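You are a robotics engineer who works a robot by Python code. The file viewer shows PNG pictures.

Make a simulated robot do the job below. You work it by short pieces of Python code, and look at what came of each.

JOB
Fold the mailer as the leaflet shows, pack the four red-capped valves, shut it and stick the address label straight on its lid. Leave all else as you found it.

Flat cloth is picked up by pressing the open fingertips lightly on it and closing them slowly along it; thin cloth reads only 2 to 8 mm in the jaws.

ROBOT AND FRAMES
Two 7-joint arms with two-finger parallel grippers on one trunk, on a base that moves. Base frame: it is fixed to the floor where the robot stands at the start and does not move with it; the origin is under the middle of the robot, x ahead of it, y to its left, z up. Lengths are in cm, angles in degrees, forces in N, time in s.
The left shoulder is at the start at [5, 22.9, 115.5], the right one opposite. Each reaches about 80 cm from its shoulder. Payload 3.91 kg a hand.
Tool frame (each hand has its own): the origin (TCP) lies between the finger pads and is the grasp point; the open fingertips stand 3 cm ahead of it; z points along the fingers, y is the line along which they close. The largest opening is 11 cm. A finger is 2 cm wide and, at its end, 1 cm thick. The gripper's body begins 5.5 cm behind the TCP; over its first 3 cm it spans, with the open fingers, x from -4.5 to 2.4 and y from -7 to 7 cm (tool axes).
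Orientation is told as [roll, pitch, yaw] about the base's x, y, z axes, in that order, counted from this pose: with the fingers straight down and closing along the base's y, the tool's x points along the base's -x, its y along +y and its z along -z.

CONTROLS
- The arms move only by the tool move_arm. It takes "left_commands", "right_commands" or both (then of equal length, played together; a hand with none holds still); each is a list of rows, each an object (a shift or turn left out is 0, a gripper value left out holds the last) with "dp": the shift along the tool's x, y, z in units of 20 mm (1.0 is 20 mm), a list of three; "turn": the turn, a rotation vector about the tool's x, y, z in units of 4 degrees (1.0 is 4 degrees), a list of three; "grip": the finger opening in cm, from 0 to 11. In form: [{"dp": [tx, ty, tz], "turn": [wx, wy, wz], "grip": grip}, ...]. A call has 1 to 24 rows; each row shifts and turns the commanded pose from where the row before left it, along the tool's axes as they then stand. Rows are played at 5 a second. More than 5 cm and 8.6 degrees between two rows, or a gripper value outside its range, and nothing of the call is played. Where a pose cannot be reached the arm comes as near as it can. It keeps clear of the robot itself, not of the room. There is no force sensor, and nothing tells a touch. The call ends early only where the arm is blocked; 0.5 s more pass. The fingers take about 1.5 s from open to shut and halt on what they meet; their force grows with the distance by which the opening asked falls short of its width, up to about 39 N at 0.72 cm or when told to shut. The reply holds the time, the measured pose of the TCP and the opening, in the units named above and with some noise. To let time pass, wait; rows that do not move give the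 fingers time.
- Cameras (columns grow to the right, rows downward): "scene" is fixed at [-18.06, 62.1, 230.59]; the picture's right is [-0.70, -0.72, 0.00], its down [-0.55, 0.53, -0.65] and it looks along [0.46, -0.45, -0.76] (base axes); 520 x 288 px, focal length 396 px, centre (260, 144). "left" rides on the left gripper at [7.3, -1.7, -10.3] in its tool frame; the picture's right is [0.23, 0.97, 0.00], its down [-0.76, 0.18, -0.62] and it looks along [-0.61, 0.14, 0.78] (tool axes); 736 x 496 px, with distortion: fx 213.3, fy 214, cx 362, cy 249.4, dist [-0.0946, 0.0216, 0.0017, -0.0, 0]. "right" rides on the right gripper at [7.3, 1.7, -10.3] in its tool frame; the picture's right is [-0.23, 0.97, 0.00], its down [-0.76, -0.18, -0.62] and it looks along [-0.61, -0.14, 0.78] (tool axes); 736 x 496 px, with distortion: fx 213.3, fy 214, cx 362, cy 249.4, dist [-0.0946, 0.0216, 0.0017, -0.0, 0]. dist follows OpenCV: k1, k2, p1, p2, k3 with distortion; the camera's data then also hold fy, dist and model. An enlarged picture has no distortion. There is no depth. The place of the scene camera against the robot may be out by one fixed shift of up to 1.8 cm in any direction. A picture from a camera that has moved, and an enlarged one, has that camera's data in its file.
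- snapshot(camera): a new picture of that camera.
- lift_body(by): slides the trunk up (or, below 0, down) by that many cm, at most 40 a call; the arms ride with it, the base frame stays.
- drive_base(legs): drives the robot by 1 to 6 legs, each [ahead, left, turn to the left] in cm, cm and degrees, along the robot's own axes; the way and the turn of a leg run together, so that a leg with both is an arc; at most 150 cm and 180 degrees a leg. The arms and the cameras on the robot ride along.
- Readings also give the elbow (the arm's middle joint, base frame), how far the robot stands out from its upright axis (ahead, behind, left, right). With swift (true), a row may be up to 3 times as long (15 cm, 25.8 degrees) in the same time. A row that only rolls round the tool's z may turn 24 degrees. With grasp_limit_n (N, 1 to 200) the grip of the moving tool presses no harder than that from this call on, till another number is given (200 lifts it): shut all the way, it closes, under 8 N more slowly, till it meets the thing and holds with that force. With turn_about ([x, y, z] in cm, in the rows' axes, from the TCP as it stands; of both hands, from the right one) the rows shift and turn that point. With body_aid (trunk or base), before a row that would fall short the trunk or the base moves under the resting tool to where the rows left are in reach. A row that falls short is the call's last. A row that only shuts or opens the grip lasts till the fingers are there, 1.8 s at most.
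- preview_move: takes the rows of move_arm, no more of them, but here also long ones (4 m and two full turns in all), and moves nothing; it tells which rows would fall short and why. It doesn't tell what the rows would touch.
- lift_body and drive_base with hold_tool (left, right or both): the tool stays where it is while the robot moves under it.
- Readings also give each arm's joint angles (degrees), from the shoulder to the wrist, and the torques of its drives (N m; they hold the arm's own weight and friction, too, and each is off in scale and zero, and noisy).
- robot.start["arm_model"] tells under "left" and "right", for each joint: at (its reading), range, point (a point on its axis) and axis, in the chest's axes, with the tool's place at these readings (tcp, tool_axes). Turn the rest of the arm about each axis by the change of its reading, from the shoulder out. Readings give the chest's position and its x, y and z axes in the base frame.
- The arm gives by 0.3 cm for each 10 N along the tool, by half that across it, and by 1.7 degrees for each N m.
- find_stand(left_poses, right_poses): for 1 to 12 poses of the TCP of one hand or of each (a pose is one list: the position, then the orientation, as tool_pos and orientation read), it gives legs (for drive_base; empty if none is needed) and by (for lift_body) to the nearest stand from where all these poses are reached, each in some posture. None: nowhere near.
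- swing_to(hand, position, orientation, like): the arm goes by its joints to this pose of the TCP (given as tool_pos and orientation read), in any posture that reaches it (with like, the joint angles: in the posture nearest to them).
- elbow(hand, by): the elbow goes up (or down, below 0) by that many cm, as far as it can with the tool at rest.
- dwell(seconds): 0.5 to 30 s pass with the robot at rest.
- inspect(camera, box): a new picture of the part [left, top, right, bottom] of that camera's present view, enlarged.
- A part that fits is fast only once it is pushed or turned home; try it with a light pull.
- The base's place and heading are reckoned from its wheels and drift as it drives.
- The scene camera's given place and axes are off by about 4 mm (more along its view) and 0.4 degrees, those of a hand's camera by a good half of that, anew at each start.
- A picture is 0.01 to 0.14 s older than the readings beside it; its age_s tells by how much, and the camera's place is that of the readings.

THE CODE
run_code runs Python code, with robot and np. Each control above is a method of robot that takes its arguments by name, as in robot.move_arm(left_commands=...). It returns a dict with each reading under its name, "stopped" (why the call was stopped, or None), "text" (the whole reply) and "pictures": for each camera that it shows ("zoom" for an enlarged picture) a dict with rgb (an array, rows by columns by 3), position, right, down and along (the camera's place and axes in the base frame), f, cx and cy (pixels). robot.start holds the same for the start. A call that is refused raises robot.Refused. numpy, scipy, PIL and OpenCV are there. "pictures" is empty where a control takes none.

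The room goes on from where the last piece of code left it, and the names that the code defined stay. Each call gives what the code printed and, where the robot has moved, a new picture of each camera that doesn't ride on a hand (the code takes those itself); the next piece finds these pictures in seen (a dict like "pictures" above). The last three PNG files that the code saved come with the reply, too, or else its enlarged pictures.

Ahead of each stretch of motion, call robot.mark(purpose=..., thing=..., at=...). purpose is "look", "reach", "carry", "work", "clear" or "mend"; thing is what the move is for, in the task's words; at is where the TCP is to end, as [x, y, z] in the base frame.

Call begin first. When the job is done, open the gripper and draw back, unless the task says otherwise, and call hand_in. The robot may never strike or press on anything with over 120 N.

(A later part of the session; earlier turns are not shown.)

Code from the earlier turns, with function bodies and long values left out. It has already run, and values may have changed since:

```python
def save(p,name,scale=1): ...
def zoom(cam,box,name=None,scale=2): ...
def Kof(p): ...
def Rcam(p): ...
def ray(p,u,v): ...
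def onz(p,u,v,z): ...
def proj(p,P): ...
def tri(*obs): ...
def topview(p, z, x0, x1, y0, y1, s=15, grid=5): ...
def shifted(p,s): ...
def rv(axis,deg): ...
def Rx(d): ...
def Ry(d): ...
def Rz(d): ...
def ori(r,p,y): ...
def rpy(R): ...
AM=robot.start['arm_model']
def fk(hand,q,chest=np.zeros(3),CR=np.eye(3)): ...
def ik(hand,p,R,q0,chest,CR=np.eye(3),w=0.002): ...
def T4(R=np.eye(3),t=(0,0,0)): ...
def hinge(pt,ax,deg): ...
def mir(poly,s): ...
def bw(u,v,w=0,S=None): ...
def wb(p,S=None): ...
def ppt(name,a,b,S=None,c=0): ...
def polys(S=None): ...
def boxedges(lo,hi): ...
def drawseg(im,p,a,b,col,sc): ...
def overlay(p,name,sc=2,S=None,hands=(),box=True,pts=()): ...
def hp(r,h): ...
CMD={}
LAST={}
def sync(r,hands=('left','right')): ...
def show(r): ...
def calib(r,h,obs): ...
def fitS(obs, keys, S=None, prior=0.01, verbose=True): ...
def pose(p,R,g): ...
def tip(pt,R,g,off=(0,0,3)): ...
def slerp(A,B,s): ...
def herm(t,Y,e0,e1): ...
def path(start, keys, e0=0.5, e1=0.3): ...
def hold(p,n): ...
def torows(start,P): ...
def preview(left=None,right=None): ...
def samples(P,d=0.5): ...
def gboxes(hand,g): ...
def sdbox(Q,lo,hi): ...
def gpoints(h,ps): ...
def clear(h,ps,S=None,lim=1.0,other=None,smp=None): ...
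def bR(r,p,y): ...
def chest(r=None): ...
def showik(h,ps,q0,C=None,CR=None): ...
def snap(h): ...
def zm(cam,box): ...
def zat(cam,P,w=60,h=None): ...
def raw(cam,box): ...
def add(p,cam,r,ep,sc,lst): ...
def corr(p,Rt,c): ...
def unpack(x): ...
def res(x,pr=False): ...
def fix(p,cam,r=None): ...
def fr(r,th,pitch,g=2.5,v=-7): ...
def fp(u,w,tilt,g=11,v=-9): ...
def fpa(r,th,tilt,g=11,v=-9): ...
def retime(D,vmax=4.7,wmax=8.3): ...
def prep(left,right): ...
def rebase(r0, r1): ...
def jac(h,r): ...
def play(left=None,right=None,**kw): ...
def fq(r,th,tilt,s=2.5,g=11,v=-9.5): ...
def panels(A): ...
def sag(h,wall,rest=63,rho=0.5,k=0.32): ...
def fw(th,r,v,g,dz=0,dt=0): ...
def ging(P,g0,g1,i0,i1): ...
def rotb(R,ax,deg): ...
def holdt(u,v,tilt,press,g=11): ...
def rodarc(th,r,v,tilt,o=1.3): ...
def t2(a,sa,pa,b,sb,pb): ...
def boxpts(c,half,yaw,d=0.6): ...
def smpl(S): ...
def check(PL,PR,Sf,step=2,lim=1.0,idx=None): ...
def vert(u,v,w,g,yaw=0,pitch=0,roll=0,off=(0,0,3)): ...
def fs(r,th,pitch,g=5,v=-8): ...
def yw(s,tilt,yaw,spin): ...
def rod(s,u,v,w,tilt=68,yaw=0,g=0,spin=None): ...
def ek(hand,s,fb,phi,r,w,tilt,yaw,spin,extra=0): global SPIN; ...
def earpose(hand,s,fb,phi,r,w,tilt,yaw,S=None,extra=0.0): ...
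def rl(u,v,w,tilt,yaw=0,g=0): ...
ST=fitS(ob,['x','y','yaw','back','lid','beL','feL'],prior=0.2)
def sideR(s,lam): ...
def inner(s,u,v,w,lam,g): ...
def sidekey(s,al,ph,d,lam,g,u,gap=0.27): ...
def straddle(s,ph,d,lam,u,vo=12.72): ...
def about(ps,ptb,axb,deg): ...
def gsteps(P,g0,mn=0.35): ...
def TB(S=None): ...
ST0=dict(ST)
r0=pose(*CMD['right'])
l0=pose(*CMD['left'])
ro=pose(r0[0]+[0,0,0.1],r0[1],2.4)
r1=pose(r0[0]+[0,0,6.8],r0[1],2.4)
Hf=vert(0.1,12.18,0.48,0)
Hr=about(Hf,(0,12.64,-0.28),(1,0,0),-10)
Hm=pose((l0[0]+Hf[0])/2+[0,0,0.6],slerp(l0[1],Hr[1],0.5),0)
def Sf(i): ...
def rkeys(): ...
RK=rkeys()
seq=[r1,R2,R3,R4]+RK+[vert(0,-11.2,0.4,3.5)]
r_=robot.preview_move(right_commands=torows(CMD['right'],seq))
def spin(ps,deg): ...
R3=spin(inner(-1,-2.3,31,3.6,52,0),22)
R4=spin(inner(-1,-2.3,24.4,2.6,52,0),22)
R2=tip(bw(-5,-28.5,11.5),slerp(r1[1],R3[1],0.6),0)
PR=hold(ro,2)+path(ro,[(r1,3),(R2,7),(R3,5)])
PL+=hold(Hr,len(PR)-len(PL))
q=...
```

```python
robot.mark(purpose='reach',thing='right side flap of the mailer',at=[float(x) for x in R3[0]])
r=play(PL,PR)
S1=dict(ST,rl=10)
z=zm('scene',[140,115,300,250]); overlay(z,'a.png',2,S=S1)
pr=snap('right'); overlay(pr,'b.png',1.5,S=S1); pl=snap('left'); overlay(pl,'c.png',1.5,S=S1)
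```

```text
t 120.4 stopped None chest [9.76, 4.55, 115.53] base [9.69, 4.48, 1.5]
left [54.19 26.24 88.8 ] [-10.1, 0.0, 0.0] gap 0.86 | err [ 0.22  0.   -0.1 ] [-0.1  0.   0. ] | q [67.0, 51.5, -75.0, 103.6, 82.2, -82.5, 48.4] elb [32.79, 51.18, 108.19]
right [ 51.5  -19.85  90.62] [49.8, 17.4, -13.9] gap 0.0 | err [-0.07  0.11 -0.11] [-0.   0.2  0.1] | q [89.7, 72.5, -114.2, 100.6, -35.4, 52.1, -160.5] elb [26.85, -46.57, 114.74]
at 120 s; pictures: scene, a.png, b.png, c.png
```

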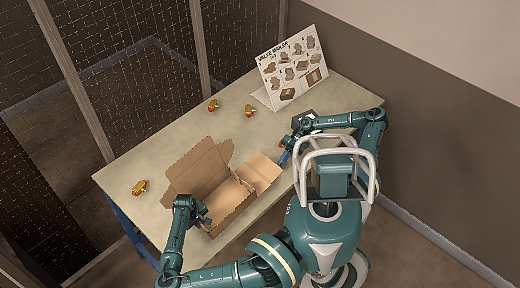

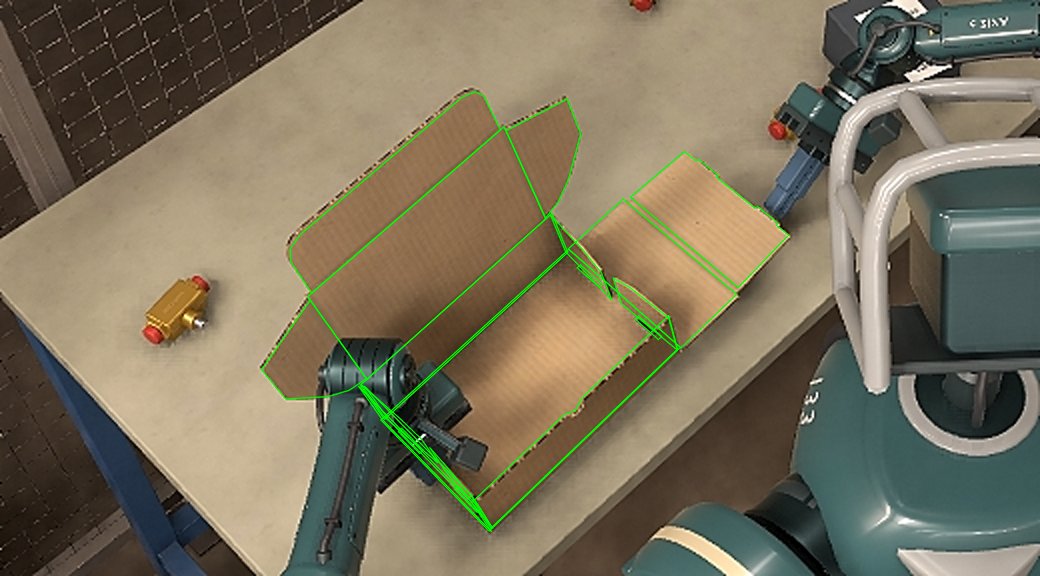

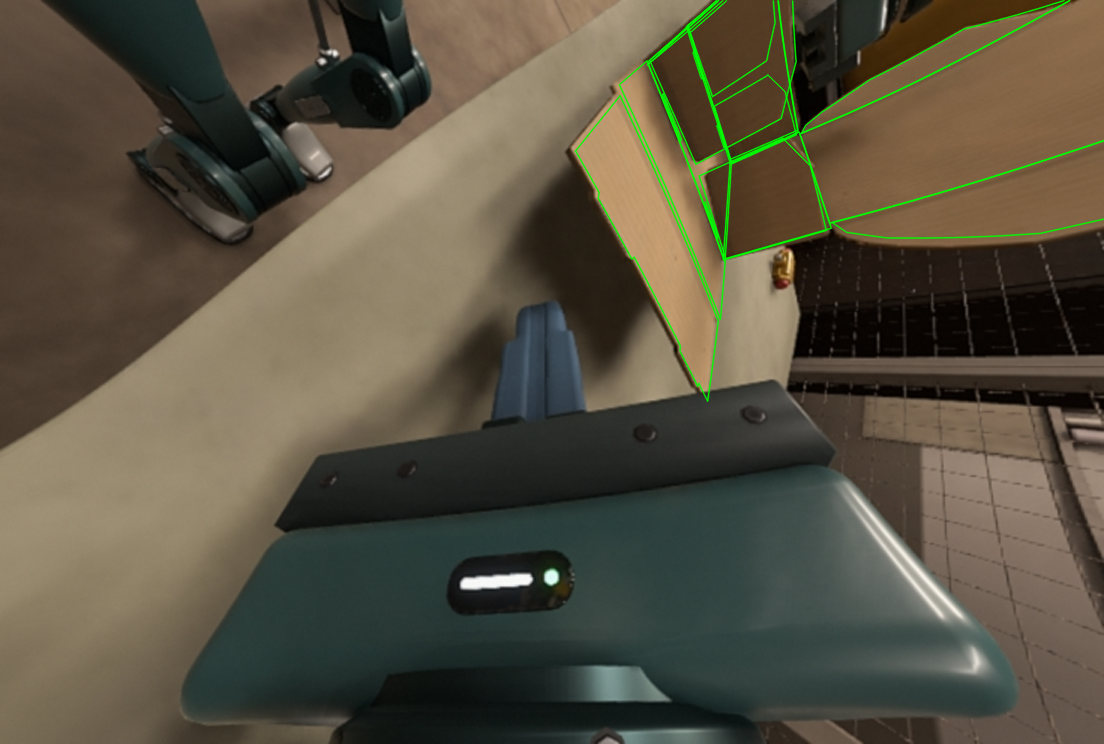

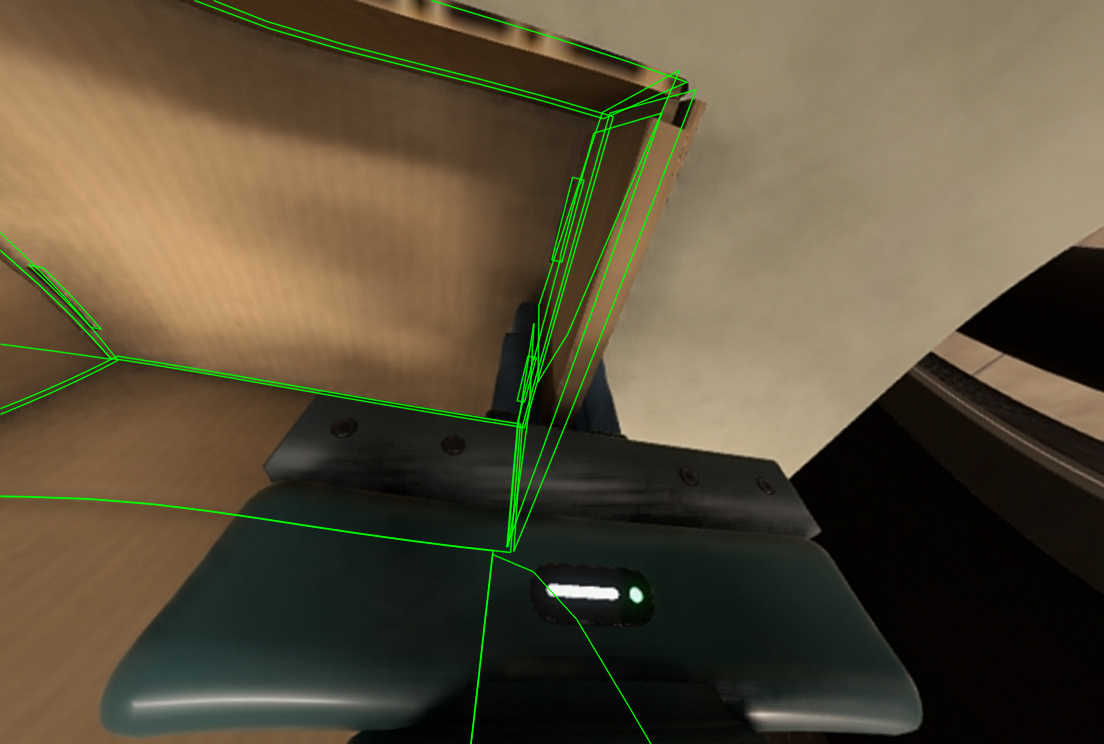

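```python
RK=rkeys(); RK[0]=spin(RK[0],16); RK[1]=spin(RK[1],6)
# keep the inner finger where it was on the left side
PR=path(CMD['right'],[(R4,4),(RK[0],4),(RK[1],4),(RK[2],3),(RK[3],3),(RK[4],3)])
t=np.r_[0,4,8,12,15,18,21]; gs=[0,0,0,0,2.5,5,6.5]
PR=gsteps([pose(p,R,float(np.interp(i+1.5,t,gs))) for i,(p,R,g) in enumerate(PR)],0)
Hf2=pose(Hf[0]+[0,0,-0.03],Hf[1],0)
PL=hold(CMD['left'],3)+path(CMD['left'],[(Hf2,6)]); PL+=hold(Hf2,len(PR)-len(PL))
print([round(p[2],1) for p in PR])
al=[0,3,25,50,72,90,90]; ph=[0,3,22,28,30,33,60]
for i in range(0,len(PR),2):
    print(i,clear('right',PR[i],smp=smpl(dict(ST,rl=-rpy(PL[i][1])[0],sideR=np.interp(i+1,t,al),rollR=np.interp(i+1,t,ph))),lim=0.8,other=PL[i]))
robot.mark(purpose='work',thing='right side wall and inner flap of the mailer',at=[float(x) for x in PR[-1][0]])
r=play(PL,PR)
S1=dict(ST,sideR=90,rollR=62)
z=zm('scene',[150,115,290,240]); overlay(z,'a.png',2,S=S1)
pr=snap('right'); overlay(pr,'b.png',1.5,S=S1)
```

```text
[0.0, 0.0, 0.0, 0.0, 0.0, 0.0, 0.0, 0.0, 0.0, 0.0, 0.0, 0.4, 1.2, 2.1, 2.9, 3.8, 4.6, 5.2, 5.8, 6.2, 6.2]
0 
2 
4 inR[F+:0.3]
6 inR[F+:0.7]
8 inR[f+:0.3 F+:0.8]
10 inR[f+:0.1]
12 inR[f+:0.1]
14 inR[f+:0.1]
16 inR[f+:0.0]
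18 inR[f+:0.2]
20 inR[f+:0.2]
t 124.9 stopped None chest [9.67, 4.5, 115.28] base [9.69, 4.48, 1.5]
left [54.19 25.57 88.86] [0.0, 0.0, 0.7] gap 0.87 | err [ 0.22 -0.01  0.13] [0.  0.  0.7] | q [71.7, 46.5, -80.2, 103.7, 77.0, -89.3, 55.6] elb [35.4, 49.12, 108.22]
right [53.76  0.45 96.25] [36.1, -0.1, 0.1] gap 6.28 | err [-0.11  0.03  0.07] [ 0.1 -0.1  0.1] | q [109.1, 37.3, -121.3, 107.2, -55.7, 36.7, -130.8] elb [40.3, -34.93, 122.63]
at 125 s; pictures: scene, a.png, b.png
```

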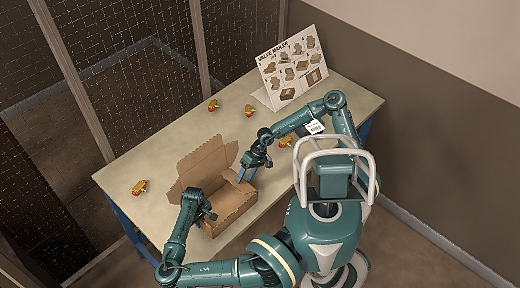

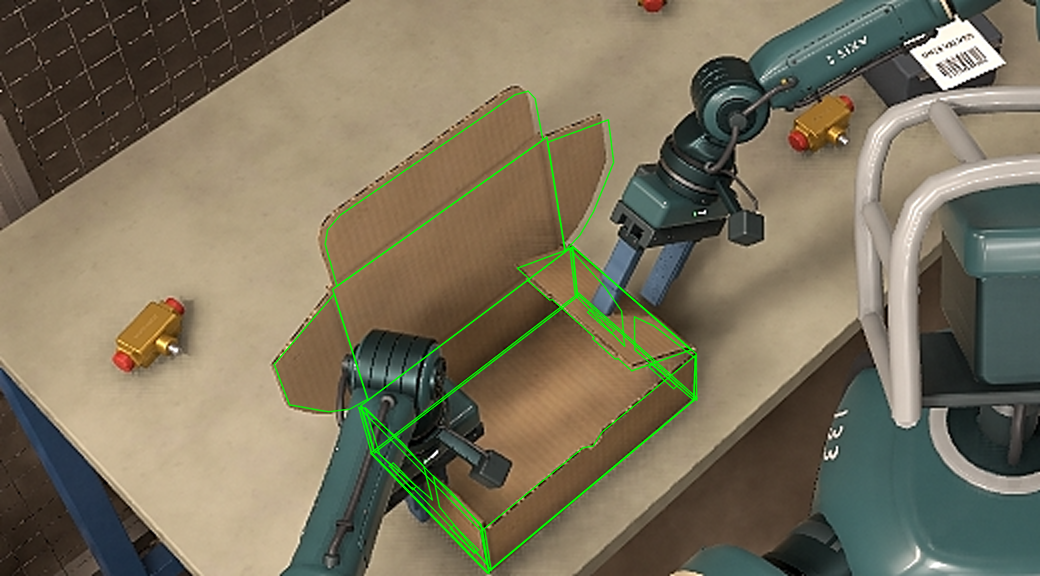

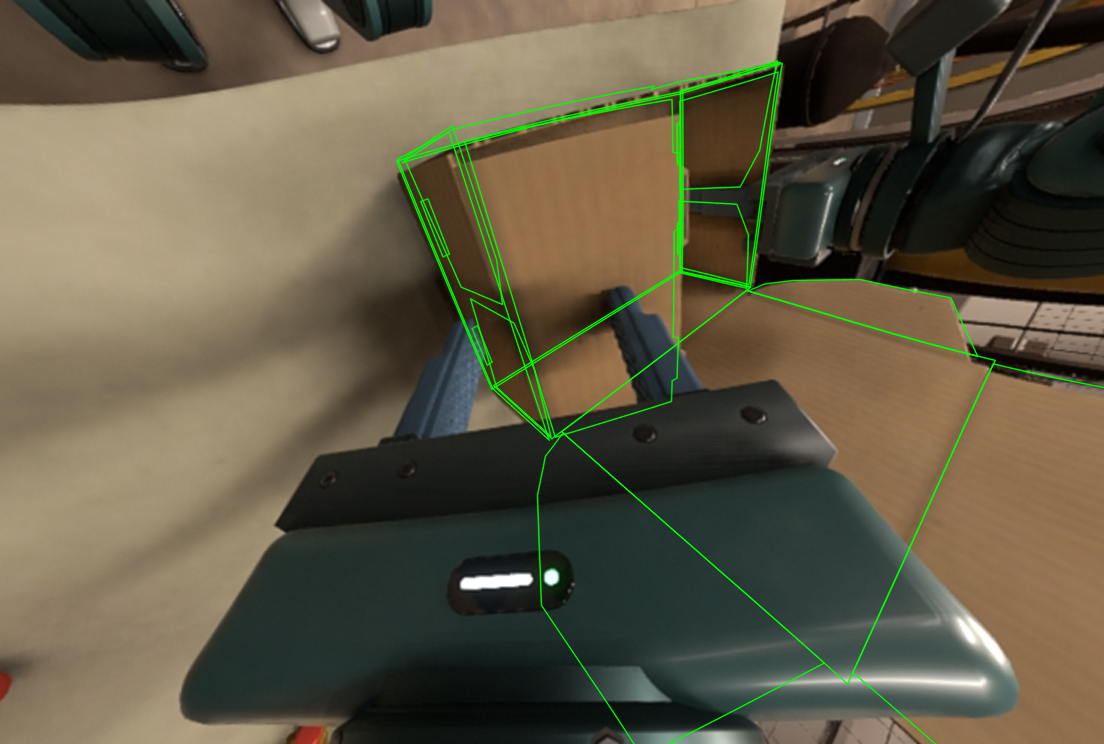

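```python
ST.update(x=54.1,yaw=0.8)
RK=rkeys()
k8=tip(bw(0,-11.0,2.2),sideR(-1,4),3.6); k9=vert(0,-11.2,0.4,3.5); k10=vert(0,-12.1,0.4,0)
P=path(CMD['right'],[(RK[5],3),(RK[6],3),(RK[7],3),(k8,2),(k9,3)])
t=np.r_[0,3,6,9,11,14]; gs=[6.2,5.96,5.11,4.08,3.55,3.5]
P=gsteps([pose(p,R,float(np.interp(i+1.3,t,gs))) for i,(p,R,g) in enumerate(P)],CMD['right'][2])
P+=path(k9,[(k10,4)],e0=0.4)+hold(k10,2)
print([round(p[2],1) for p in P])
robot.mark(purpose='work',thing='right inner flap of the mailer',at=[float(x) for x in k10[0]])
r=play(None,P)
ST.update(sideR=90,rollR=180)
z=zm('scene',[150,115,290,240]); overlay(z,'a.png',2)
pr=snap('right'); save(pr,'b.png',1.5); a=zm('right',[245,50,425,200]); save(a,'c.png',1.5)
```

```text
[6.2, 6.2, 5.9, 5.9, 5.3, 5.3, 4.7, 4.7, 4.0, 4.0, 3.5, 3.5, 3.5, 3.5, 0.0, 0.0, 0.0, 0.0, 0.0, 0.0]
t 129.0 stopped None chest [9.6, 4.53, 115.18] base [9.69, 4.48, 1.5]
left [54.16 25.89 88.79] [0.0, -0.1, 0.5] gap 0.87 | err [0.19 0.31 0.06] [ 0.  -0.1  0.5] | q [71.8, 46.9, -80.1, 103.9, 77.2, -89.5, 55.2] elb [35.51, 49.09, 108.45]
right [53.97  1.45 88.83] [0.1, 0.0, 0.7] gap 0.87 | err [-0.3   0.15  0.15] [ 0.1  0.  -0.1] | q [110.1, 10.5, -129.6, 94.7, -69.0, 54.9, -108.9] elb [44.82, -21.63, 124.5]
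at 129 s; pictures: scene, a.png, b.png, c.png
```

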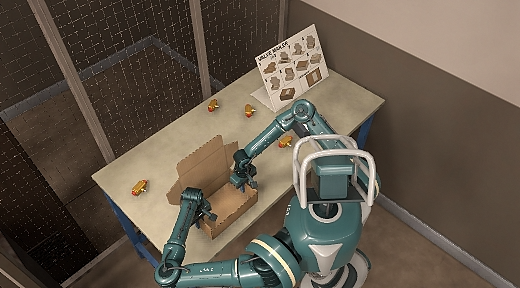

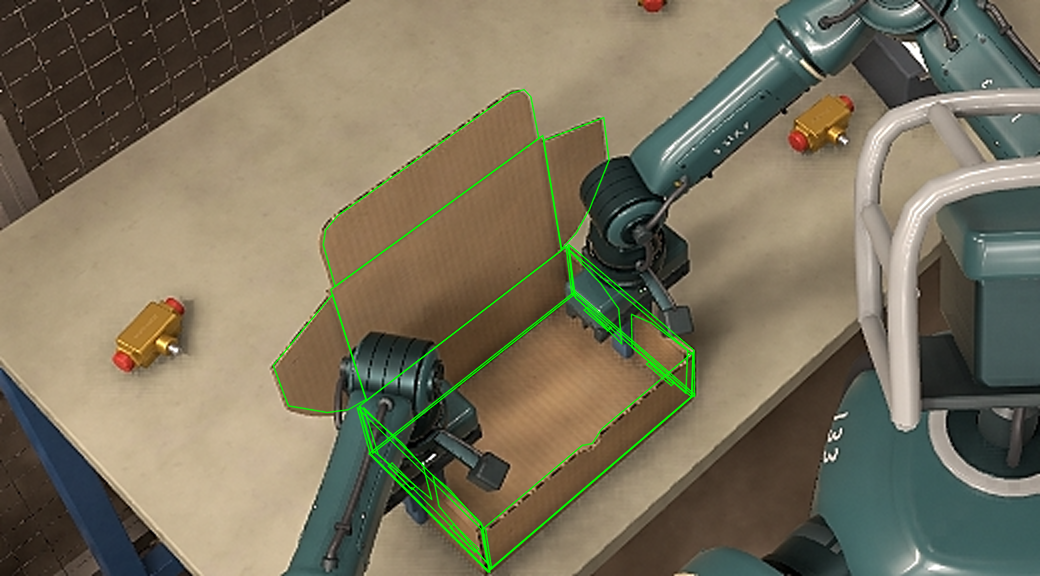

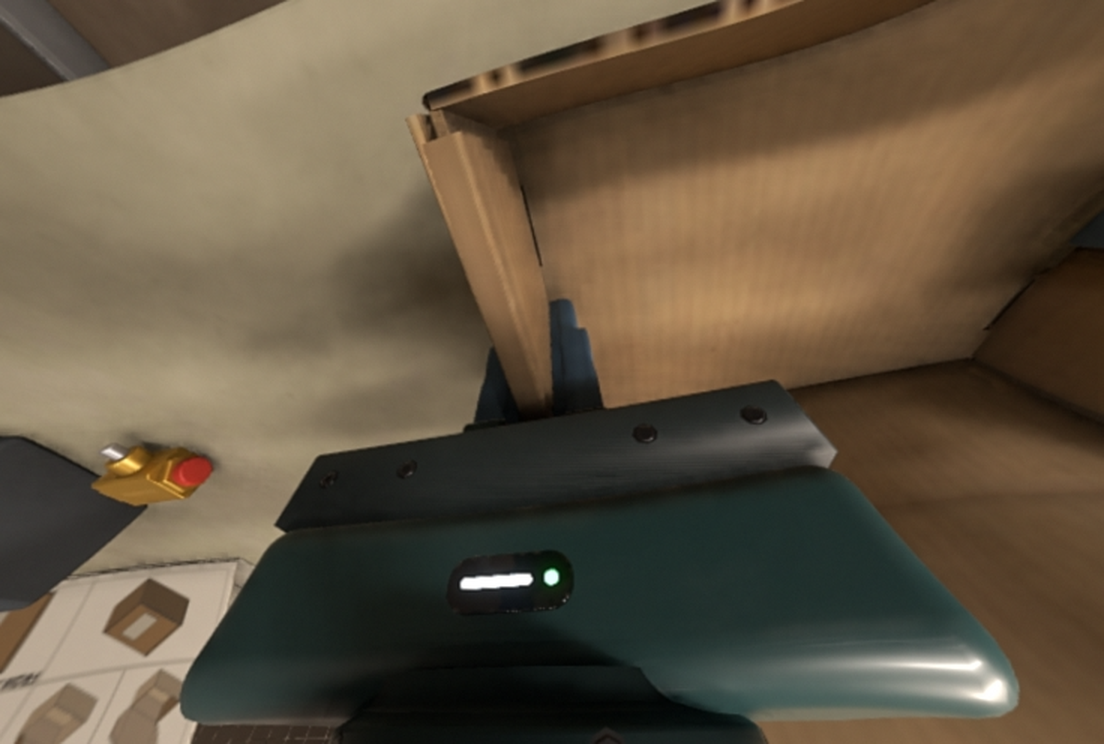

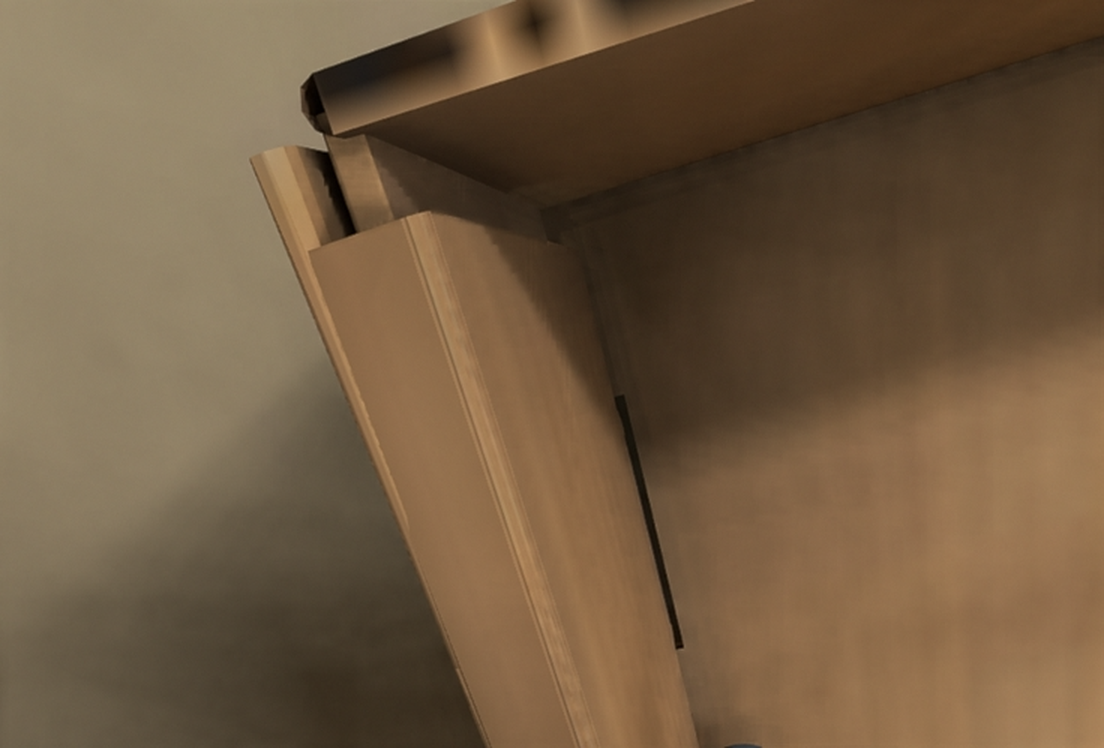

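```python
a=zm('scene',[250,20,335,115]); save(a,'a.png',2.5)
b=zm('scene',[272,130,302,154]); save(b,'b.png',2)
c=zm('right',[50,280,160,355]); save(c,'c.png',1.5)
```

```text
at 129 s; pictures: a.png, b.png, c.png
```

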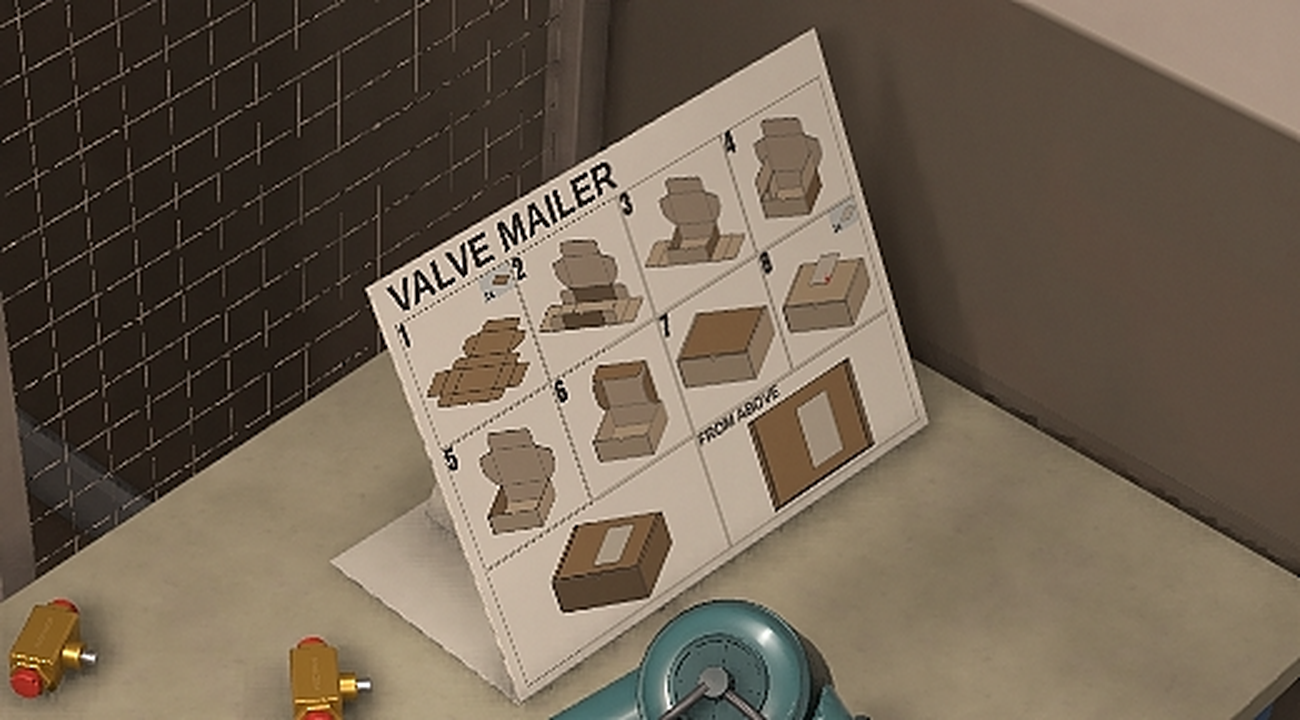

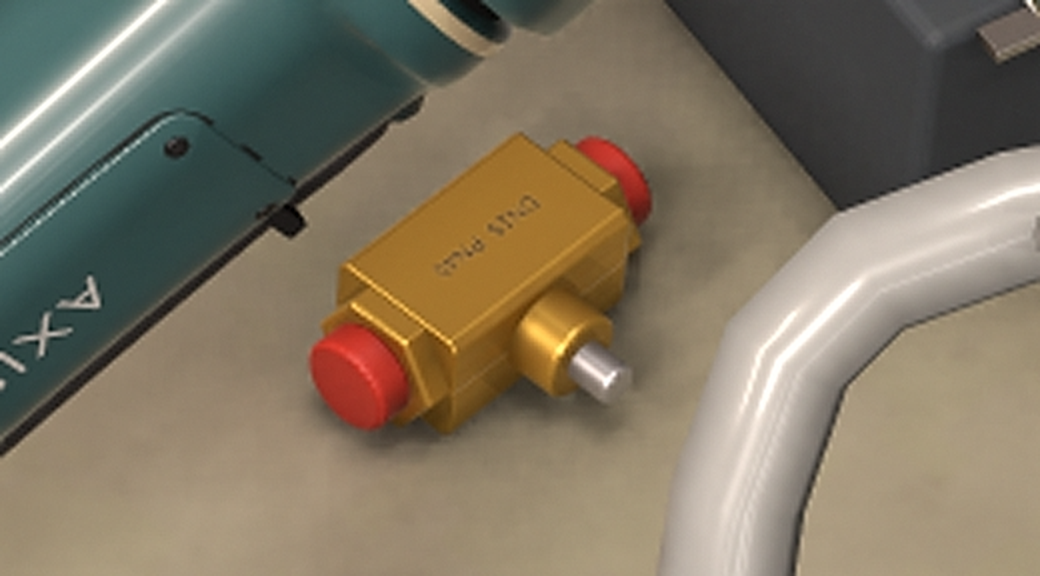

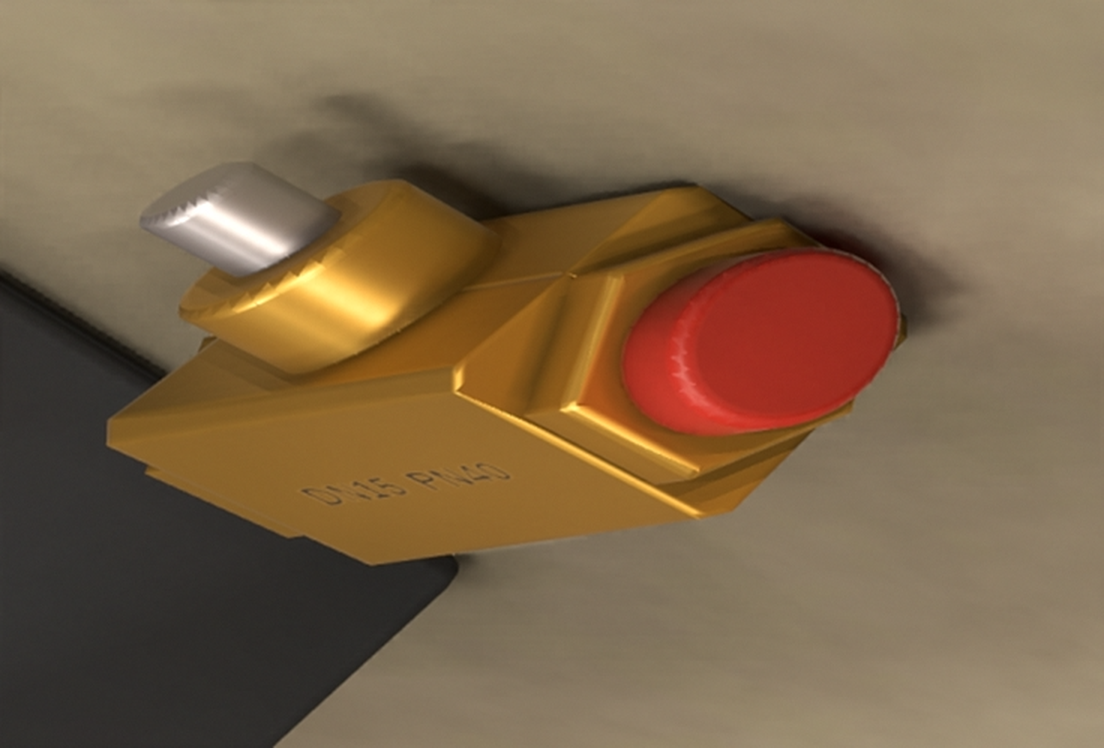

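```python
for n,pa,pb in [('ns',(455,352),(458,393)),('fs',(627,210),(108,443)),('fo',(521,133),(372,565)),('no',(342,268),(703,517)),('cap',(352,385),(795,335)),('stem',(620,385),(195,192))]:
    print(n,t2(b,2,pa,c,1.5,pb))
zV1=zm('scene',[125,176,155,200]); save(zV1,'a.png',2)
zV3=zm('scene',[235,99,265,123]); save(zV3,'b.png',2)
zV4=zm('scene',[198,94,228,118]); save(zV4,'c.png',2)
zV2=b
```

```text
ns (array([ 58.47, -28.04,  87.69]), [0.16, 0.16])
fs (array([ 58.56, -33.14,  87.63]), [0.08, 0.08])
fo (array([ 61.34, -33.08,  87.66]), [0.05, 0.05])
no (array([ 61.32, -28.  ,  87.7 ]), [0.02, 0.02])
cap (array([ 60.  , -26.93,  86.21]), [0.07, 0.07])
stem (array([ 56.31, -30.65,  86.28]), [0.07, 0.07])
at 129 s; pictures: a.png, b.png, c.png
```

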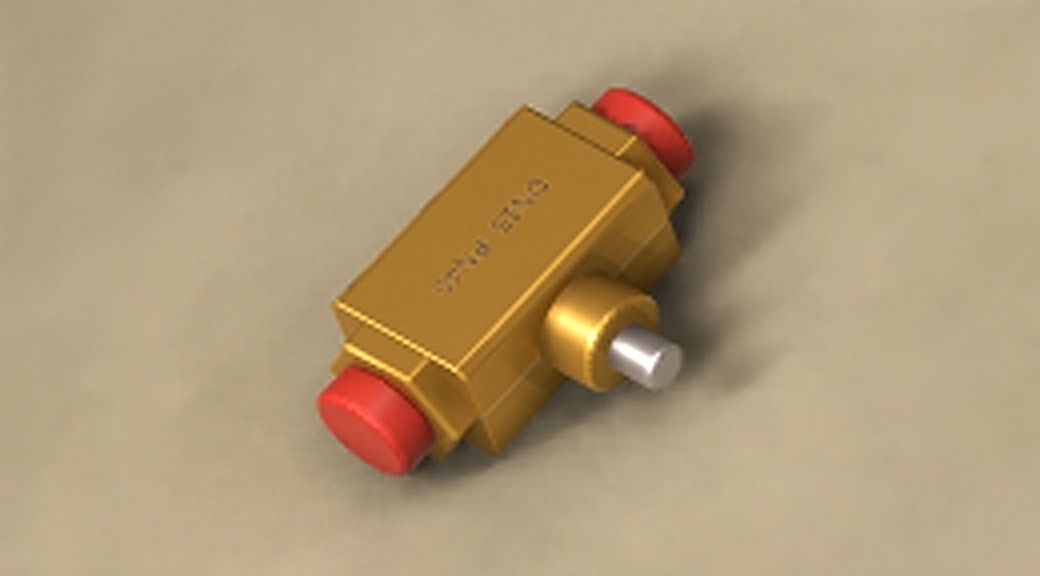

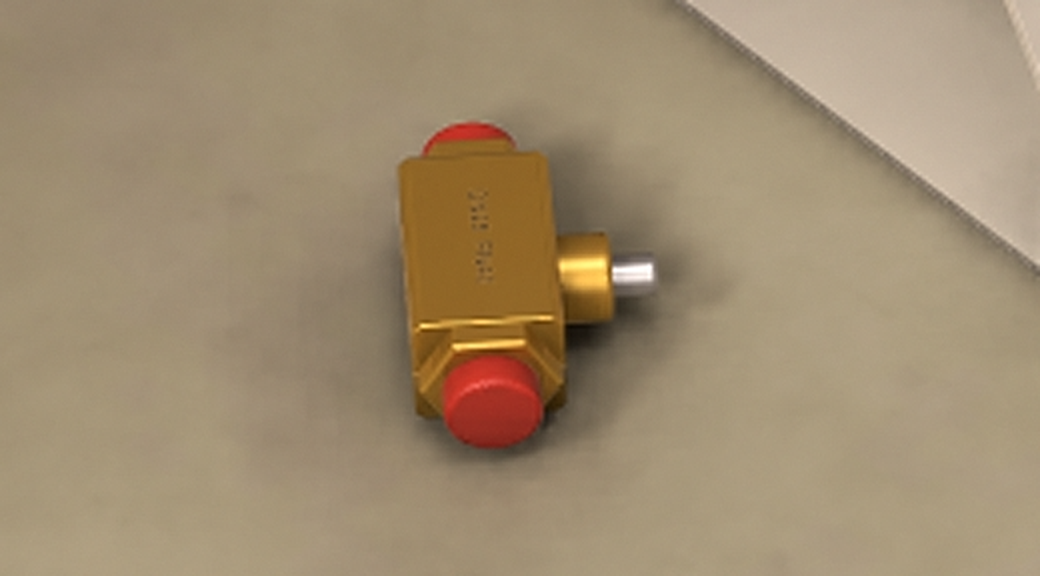

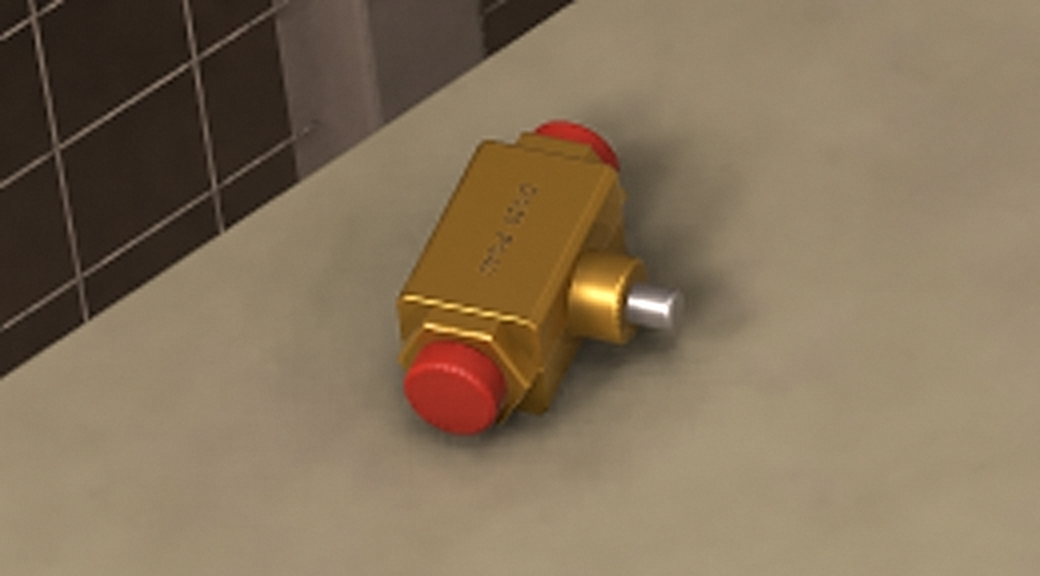

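```python
def vpose(p,sc,ns,fs,fo,no,z=87.75):
    Q=np.array([onz(p,u/sc,v/sc,z) for u,v in (ns,fs,fo,no)]); c=Q.mean(0); ax=(Q[0]+Q[3]-Q[1]-Q[2])/2; sd=(Q[0]+Q[1]-Q[2]-Q[3])/2
    h=np.degrees(np.arctan2(ax[1],ax[0]))-90
    print(c.round(2),'len %.2f wid %.2f'%(np.linalg.norm(ax),np.linalg.norm(sd)),'heading %.1f'%h, 'stem dir %.1f'%np.degrees(np.arctan2(sd[1],sd[0])))
    return [c[0],c[1],h]
VP={}
VP[1]=vpose(zV1,2,(460,372),(643,172),(526,105),(333,303))
VP[2]=vpose(zV2,2,(455,352),(627,210),(521,133),(342,268))
VP[3]=vpose(zV3,2,(559,320),(545,153),(403,162),(414,328))
VP[4]=vpose(zV4,2,(535,325),(614,165),(485,142),(401,297))
# leaflet outline from the scene picture
for n,(u,v) in dict(bl=(520,702),br=(928,423),foot=(332,562),foot2=(440,505)).items(): print(n,onz(a,u/2.5,v/2.5,85).round(1))
bl=onz(a,520/2.5,702/2.5,85); br=onz(a,928/2.5,423/2.5,85); d=(br-bl)/np.linalg.norm(br-bl)
o,w=ray(a,367/2.5,288/2.5); tl=o+w*((bl-o)@d)/(w@d); print('top left',tl.round(1))
o,w=ray(a,815/2.5,28/2.5); tr=o+w*((br-o)@d)/(w@d); print('top right',tr.round(1))
LEAF=[bl,br,tr,tl]
```

```text
[85.91 33.26 87.75] len 4.94 wid 2.86 heading 15.1 stem dir -164.8
[ 59.79 -30.51  87.75] len 5.05 wid 2.92 heading 0.6 stem dir -179.4
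[ 86.98 -32.    87.75] len 4.93 wid 3.01 heading 49.9 stem dir -129.5
[102.52 -21.57  87.75] len 4.95 wid 2.95 heading 29.8 stem dir -149.4
bl [ 77.6 -41.9  85. ]
br [ 76.6 -83.6  85. ]
foot [ 96.3 -42.2  85. ]
foot2 [ 95.2 -51.8  85. ]
top left [ 92.3 -42.2 111. ]
top right [ 91.3 -84.  111. ]
at 129 s; pictures: none, as the robot has not moved
```

```python
def vR(h,tilt): return Rz(h)@Ry(-tilt)@ori(0,0,0)
def vg(k,tilt,g=11,up=0,back=0):
    x,y,h=VP[k]; R=vR(h,tilt); return tip(np.array([x,y,86.4+up])-R[:,2]*back,R,g,off=(0,0,2.2))
def stand(x,y,th,z=115.3): return np.array([x,y,z]),Rz(th)
print(vR(0,20)[:,2])
qL=LAST['left_joint angles']; qR=LAST['right_joint angles']
for t in (15,20,24):
    print('V1',t,end=''); showik('left',vg(1,t),qL,*stand(20.5,-7,0))
print('V2',end=''); showik('right',vg(2,10),qR,*stand(20.5,-7,0))
for th in (30,35,40):
    print(th,'V3',end=''); showik('right',vg(3,12),qR,*stand(20.5,-7,th))
    print(th,'V4',end=''); showik('right',vg(4,24),qR,*stand(20.5,-7,th))
def aspose(ps): return [float(x) for x in np.r_[ps[0],rpy(ps[1])]]
print(robot.find_stand(right_poses=[aspose(vg(4,24)),aspose(vg(3,12))])['text'])
print(robot.find_stand(left_poses=[aspose(vg(1,20))],right_poses=[aspose(vg(2,10))])['text'])
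z=zm('scene',[220,130,400,288]); save(z,'a.png',2)
```

```text
[ 0.34202014  0.         -0.93969262]
V1 15  q [ 77.  37. -78.  44.  74. -71.  23.] err 0.00 elbow [ 51.  33. 110.]
V1 20  q [ 75.  42. -79.  53.  71. -67.  28.] err 0.00 elbow [ 49.  35. 109.]
V1 24  q [ 74.  45. -79.  59.  68. -63.  33.] err 0.00 elbow [ 48.  36. 109.]
V2  q [ 121.   48. -145.  125. -102.   50. -106.] err 0.00 elbow [ 45. -52. 125.]
30 V3  q [ 122.   78. -145.   97.  -99.   53. -170.] err 8.72 elbow [ 58. -47. 118.]
30 V4  q [  87.   56. -106.   58.  -90.   47. -170.] err 4.86 elbow [ 65. -36. 114.]
35 V3  q [ 126.   88. -145.   98. -104.   59. -170.] err 9.22 elbow [ 58. -47. 115.]
35 V4  q [  88.   65. -107.   62.  -90.   47. -170.] err 4.41 elbow [ 66. -37. 114.]
40 V3  q [  -7.  114.  -37.  103.  -90.   29. -170.] err 8.35 elbow [ 60. -41. 126.]
40 V4  q [  89.   73. -109.   66.  -90.   47. -170.] err 4.15 elbow [ 66. -37. 115.]
legs: [[15.0, -30.0, 0.0], [0.0, 0.0, 90.0]]
by: -20.0
legs: [[15.0, 0.0, 0.0], [0.0, 0.0, -15.0]]
by: 0.0
at 129 s; pictures: scene, a.png
```

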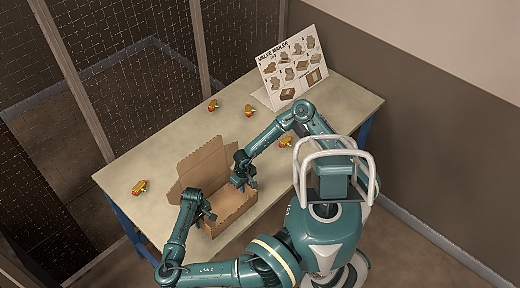

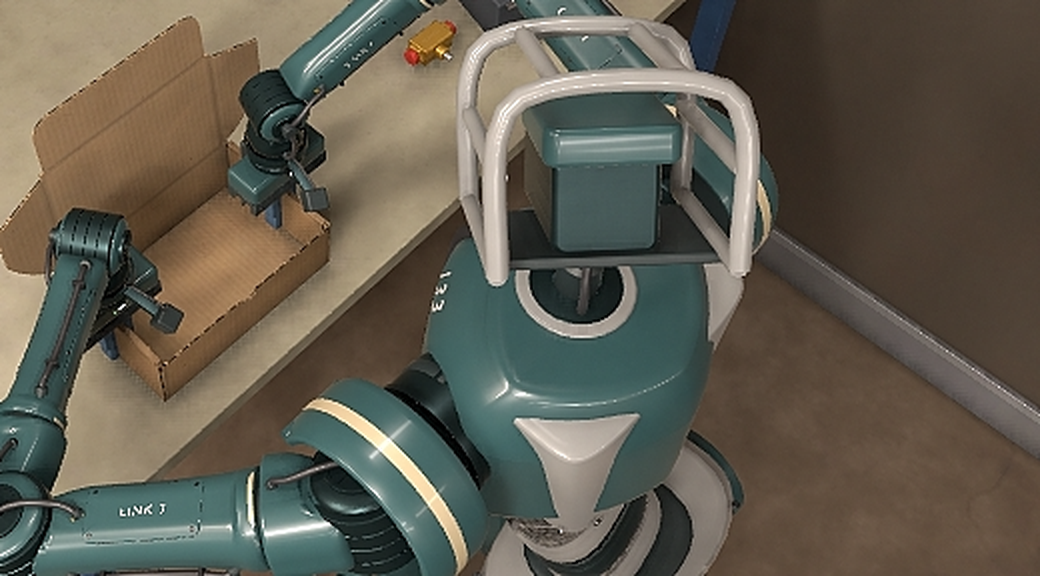

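```python
pL=pose(np.array(LAST['left_tool_pos'])+[-0.15,-0.1,1.0],Rz(0.6)@ori(0,0,0),0); pR=pose(np.array(LAST['right_tool_pos'])+[0.15,-0.05,0.95],Rz(0.6)@ori(0,0,0),0)
robot.mark(purpose='carry',thing='the mailer, nearer to the valves',at=[66.9,-11.0,89.8])
r=play(path(CMD['left'],[(pL,2)]),path(CMD['right'],[(pR,2)]))
r=robot.drive_base(legs=[[12.4,-11.8,-1.5]]); show(r); sync(r)
z=zm('scene',[170,95,310,215]); save(z,'a.png',2)
```

```text
t 129.9 stopped None chest [9.67, 4.61, 115.09] base [9.69, 4.48, 1.4]
left [54.16 25.94 89.68] [0.0, -0.2, 0.4] gap 0.87 | err [ 0.15  0.15 -0.11] [ 0.  -0.2 -0.2] | q [72.5, 47.1, -79.5, 104.5, 77.9, -90.4, 55.3] elb [35.11, 49.34, 108.5]
right [54.08  1.43 89.76] [0.0, -0.1, 0.6] gap 0.87 | err [-0.04  0.03 -0.02] [ 0.  -0.1 -0. ] | q [111.1, 10.8, -129.0, 95.4, -68.6, 55.7, -108.6] elb [44.48, -21.91, 125.17]
t 132.0 stopped None chest [22.07, -6.92, 115.2] base [22.26, -6.97, -0.1]
left [66.98 13.48 89.68] [0.0, -0.2, -1.1] gap 0.87 | err [ 12.97 -12.31  -0.11] [-0.  -0.2 -1.7] | q [72.5, 47.1, -79.5, 104.5, 77.8, -90.4, 55.3] elb [48.79, 37.31, 108.72]
right [ 66.44 -10.97  89.65] [-0.3, -0.1, -0.8] gap 0.87 | err [ 12.32 -12.37  -0.13] [-0.3 -0.1 -1.4] | q [111.2, 10.8, -129.0, 95.5, -68.6, 55.7, -108.5] elb [55.88, -34.05, 125.02]
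at 132 s; pictures: scene, a.png
```

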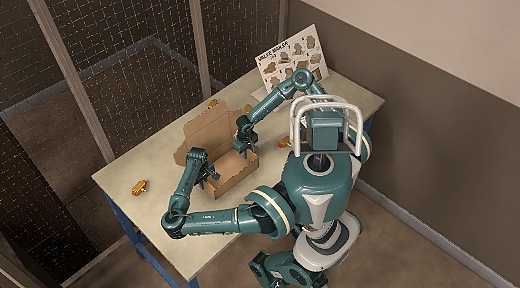

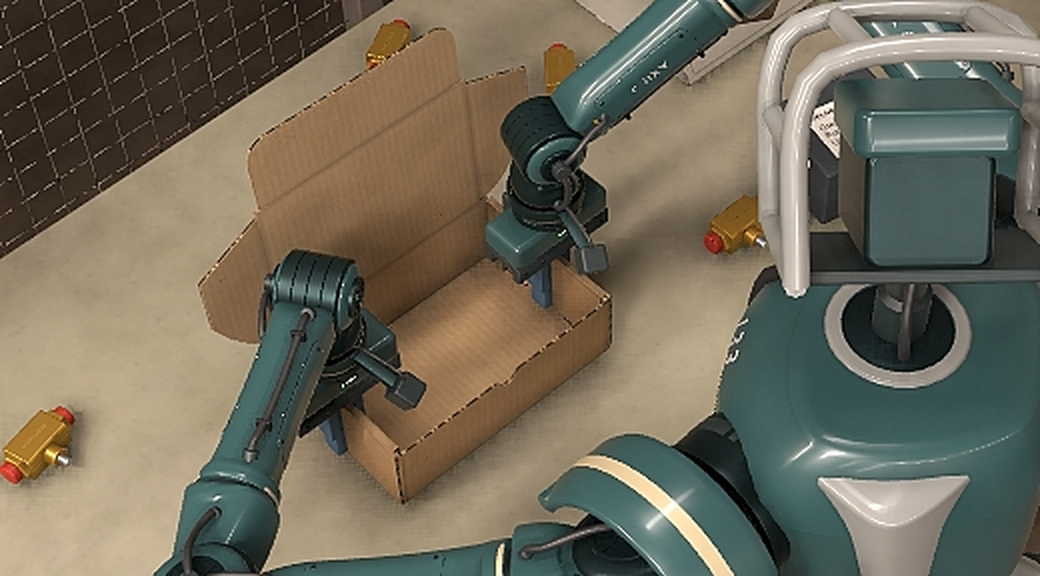

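```python
dL=pose(CMD['left'][0]+[-0.1,-0.05,-0.95],Rz(-1.0)@ori(0,0,0),0); dR=pose(CMD['right'][0]+[0,0,-0.92],Rz(-1.0)@ori(0,0,0),0)
robot.mark(purpose='carry',thing='the mailer',at=[float(x) for x in dR[0]])
r=play(path(CMD['left'],[(dL,2)])+hold(pose(dL[0],dL[1],5),2),path(CMD['right'],[(dR,2)])+hold(pose(dR[0],dR[1],5),2))
ST.update(x=66.7,y=1.25,yaw=-1.0)
z=zm('scene',[170,95,310,215]); overlay(z,'a.png',2,hands=[hp(LAST,'left'),hp(LAST,'right')])
pl=snap('left'); save(pl,'b.png',1.5); pr=snap('right'); save(pr,'c.png',1.5)
```

```text
t 133.5 stopped None chest [22.08, -6.94, 115.2] base [22.27, -6.99, -0.1]
left [66.9  13.28 88.68] [0.0, -0.1, -1.0] gap 5.04 | err [ 0.02 -0.15 -0.05] [-0.  -0.1  0. ] | q [71.4, 47.0, -79.9, 104.3, 76.9, -89.4, 55.4] elb [48.51, 37.43, 108.11]
right [ 66.34 -11.09  88.82] [-0.1, 0.0, -1.3] gap 5.01 | err [-0.1  -0.12  0.09] [-0.1  0.  -0.3] | q [110.1, 10.5, -129.5, 95.1, -69.4, 54.8, -107.8] elb [56.42, -34.09, 124.49]
at 134 s; pictures: scene, a.png, b.png, c.png
```

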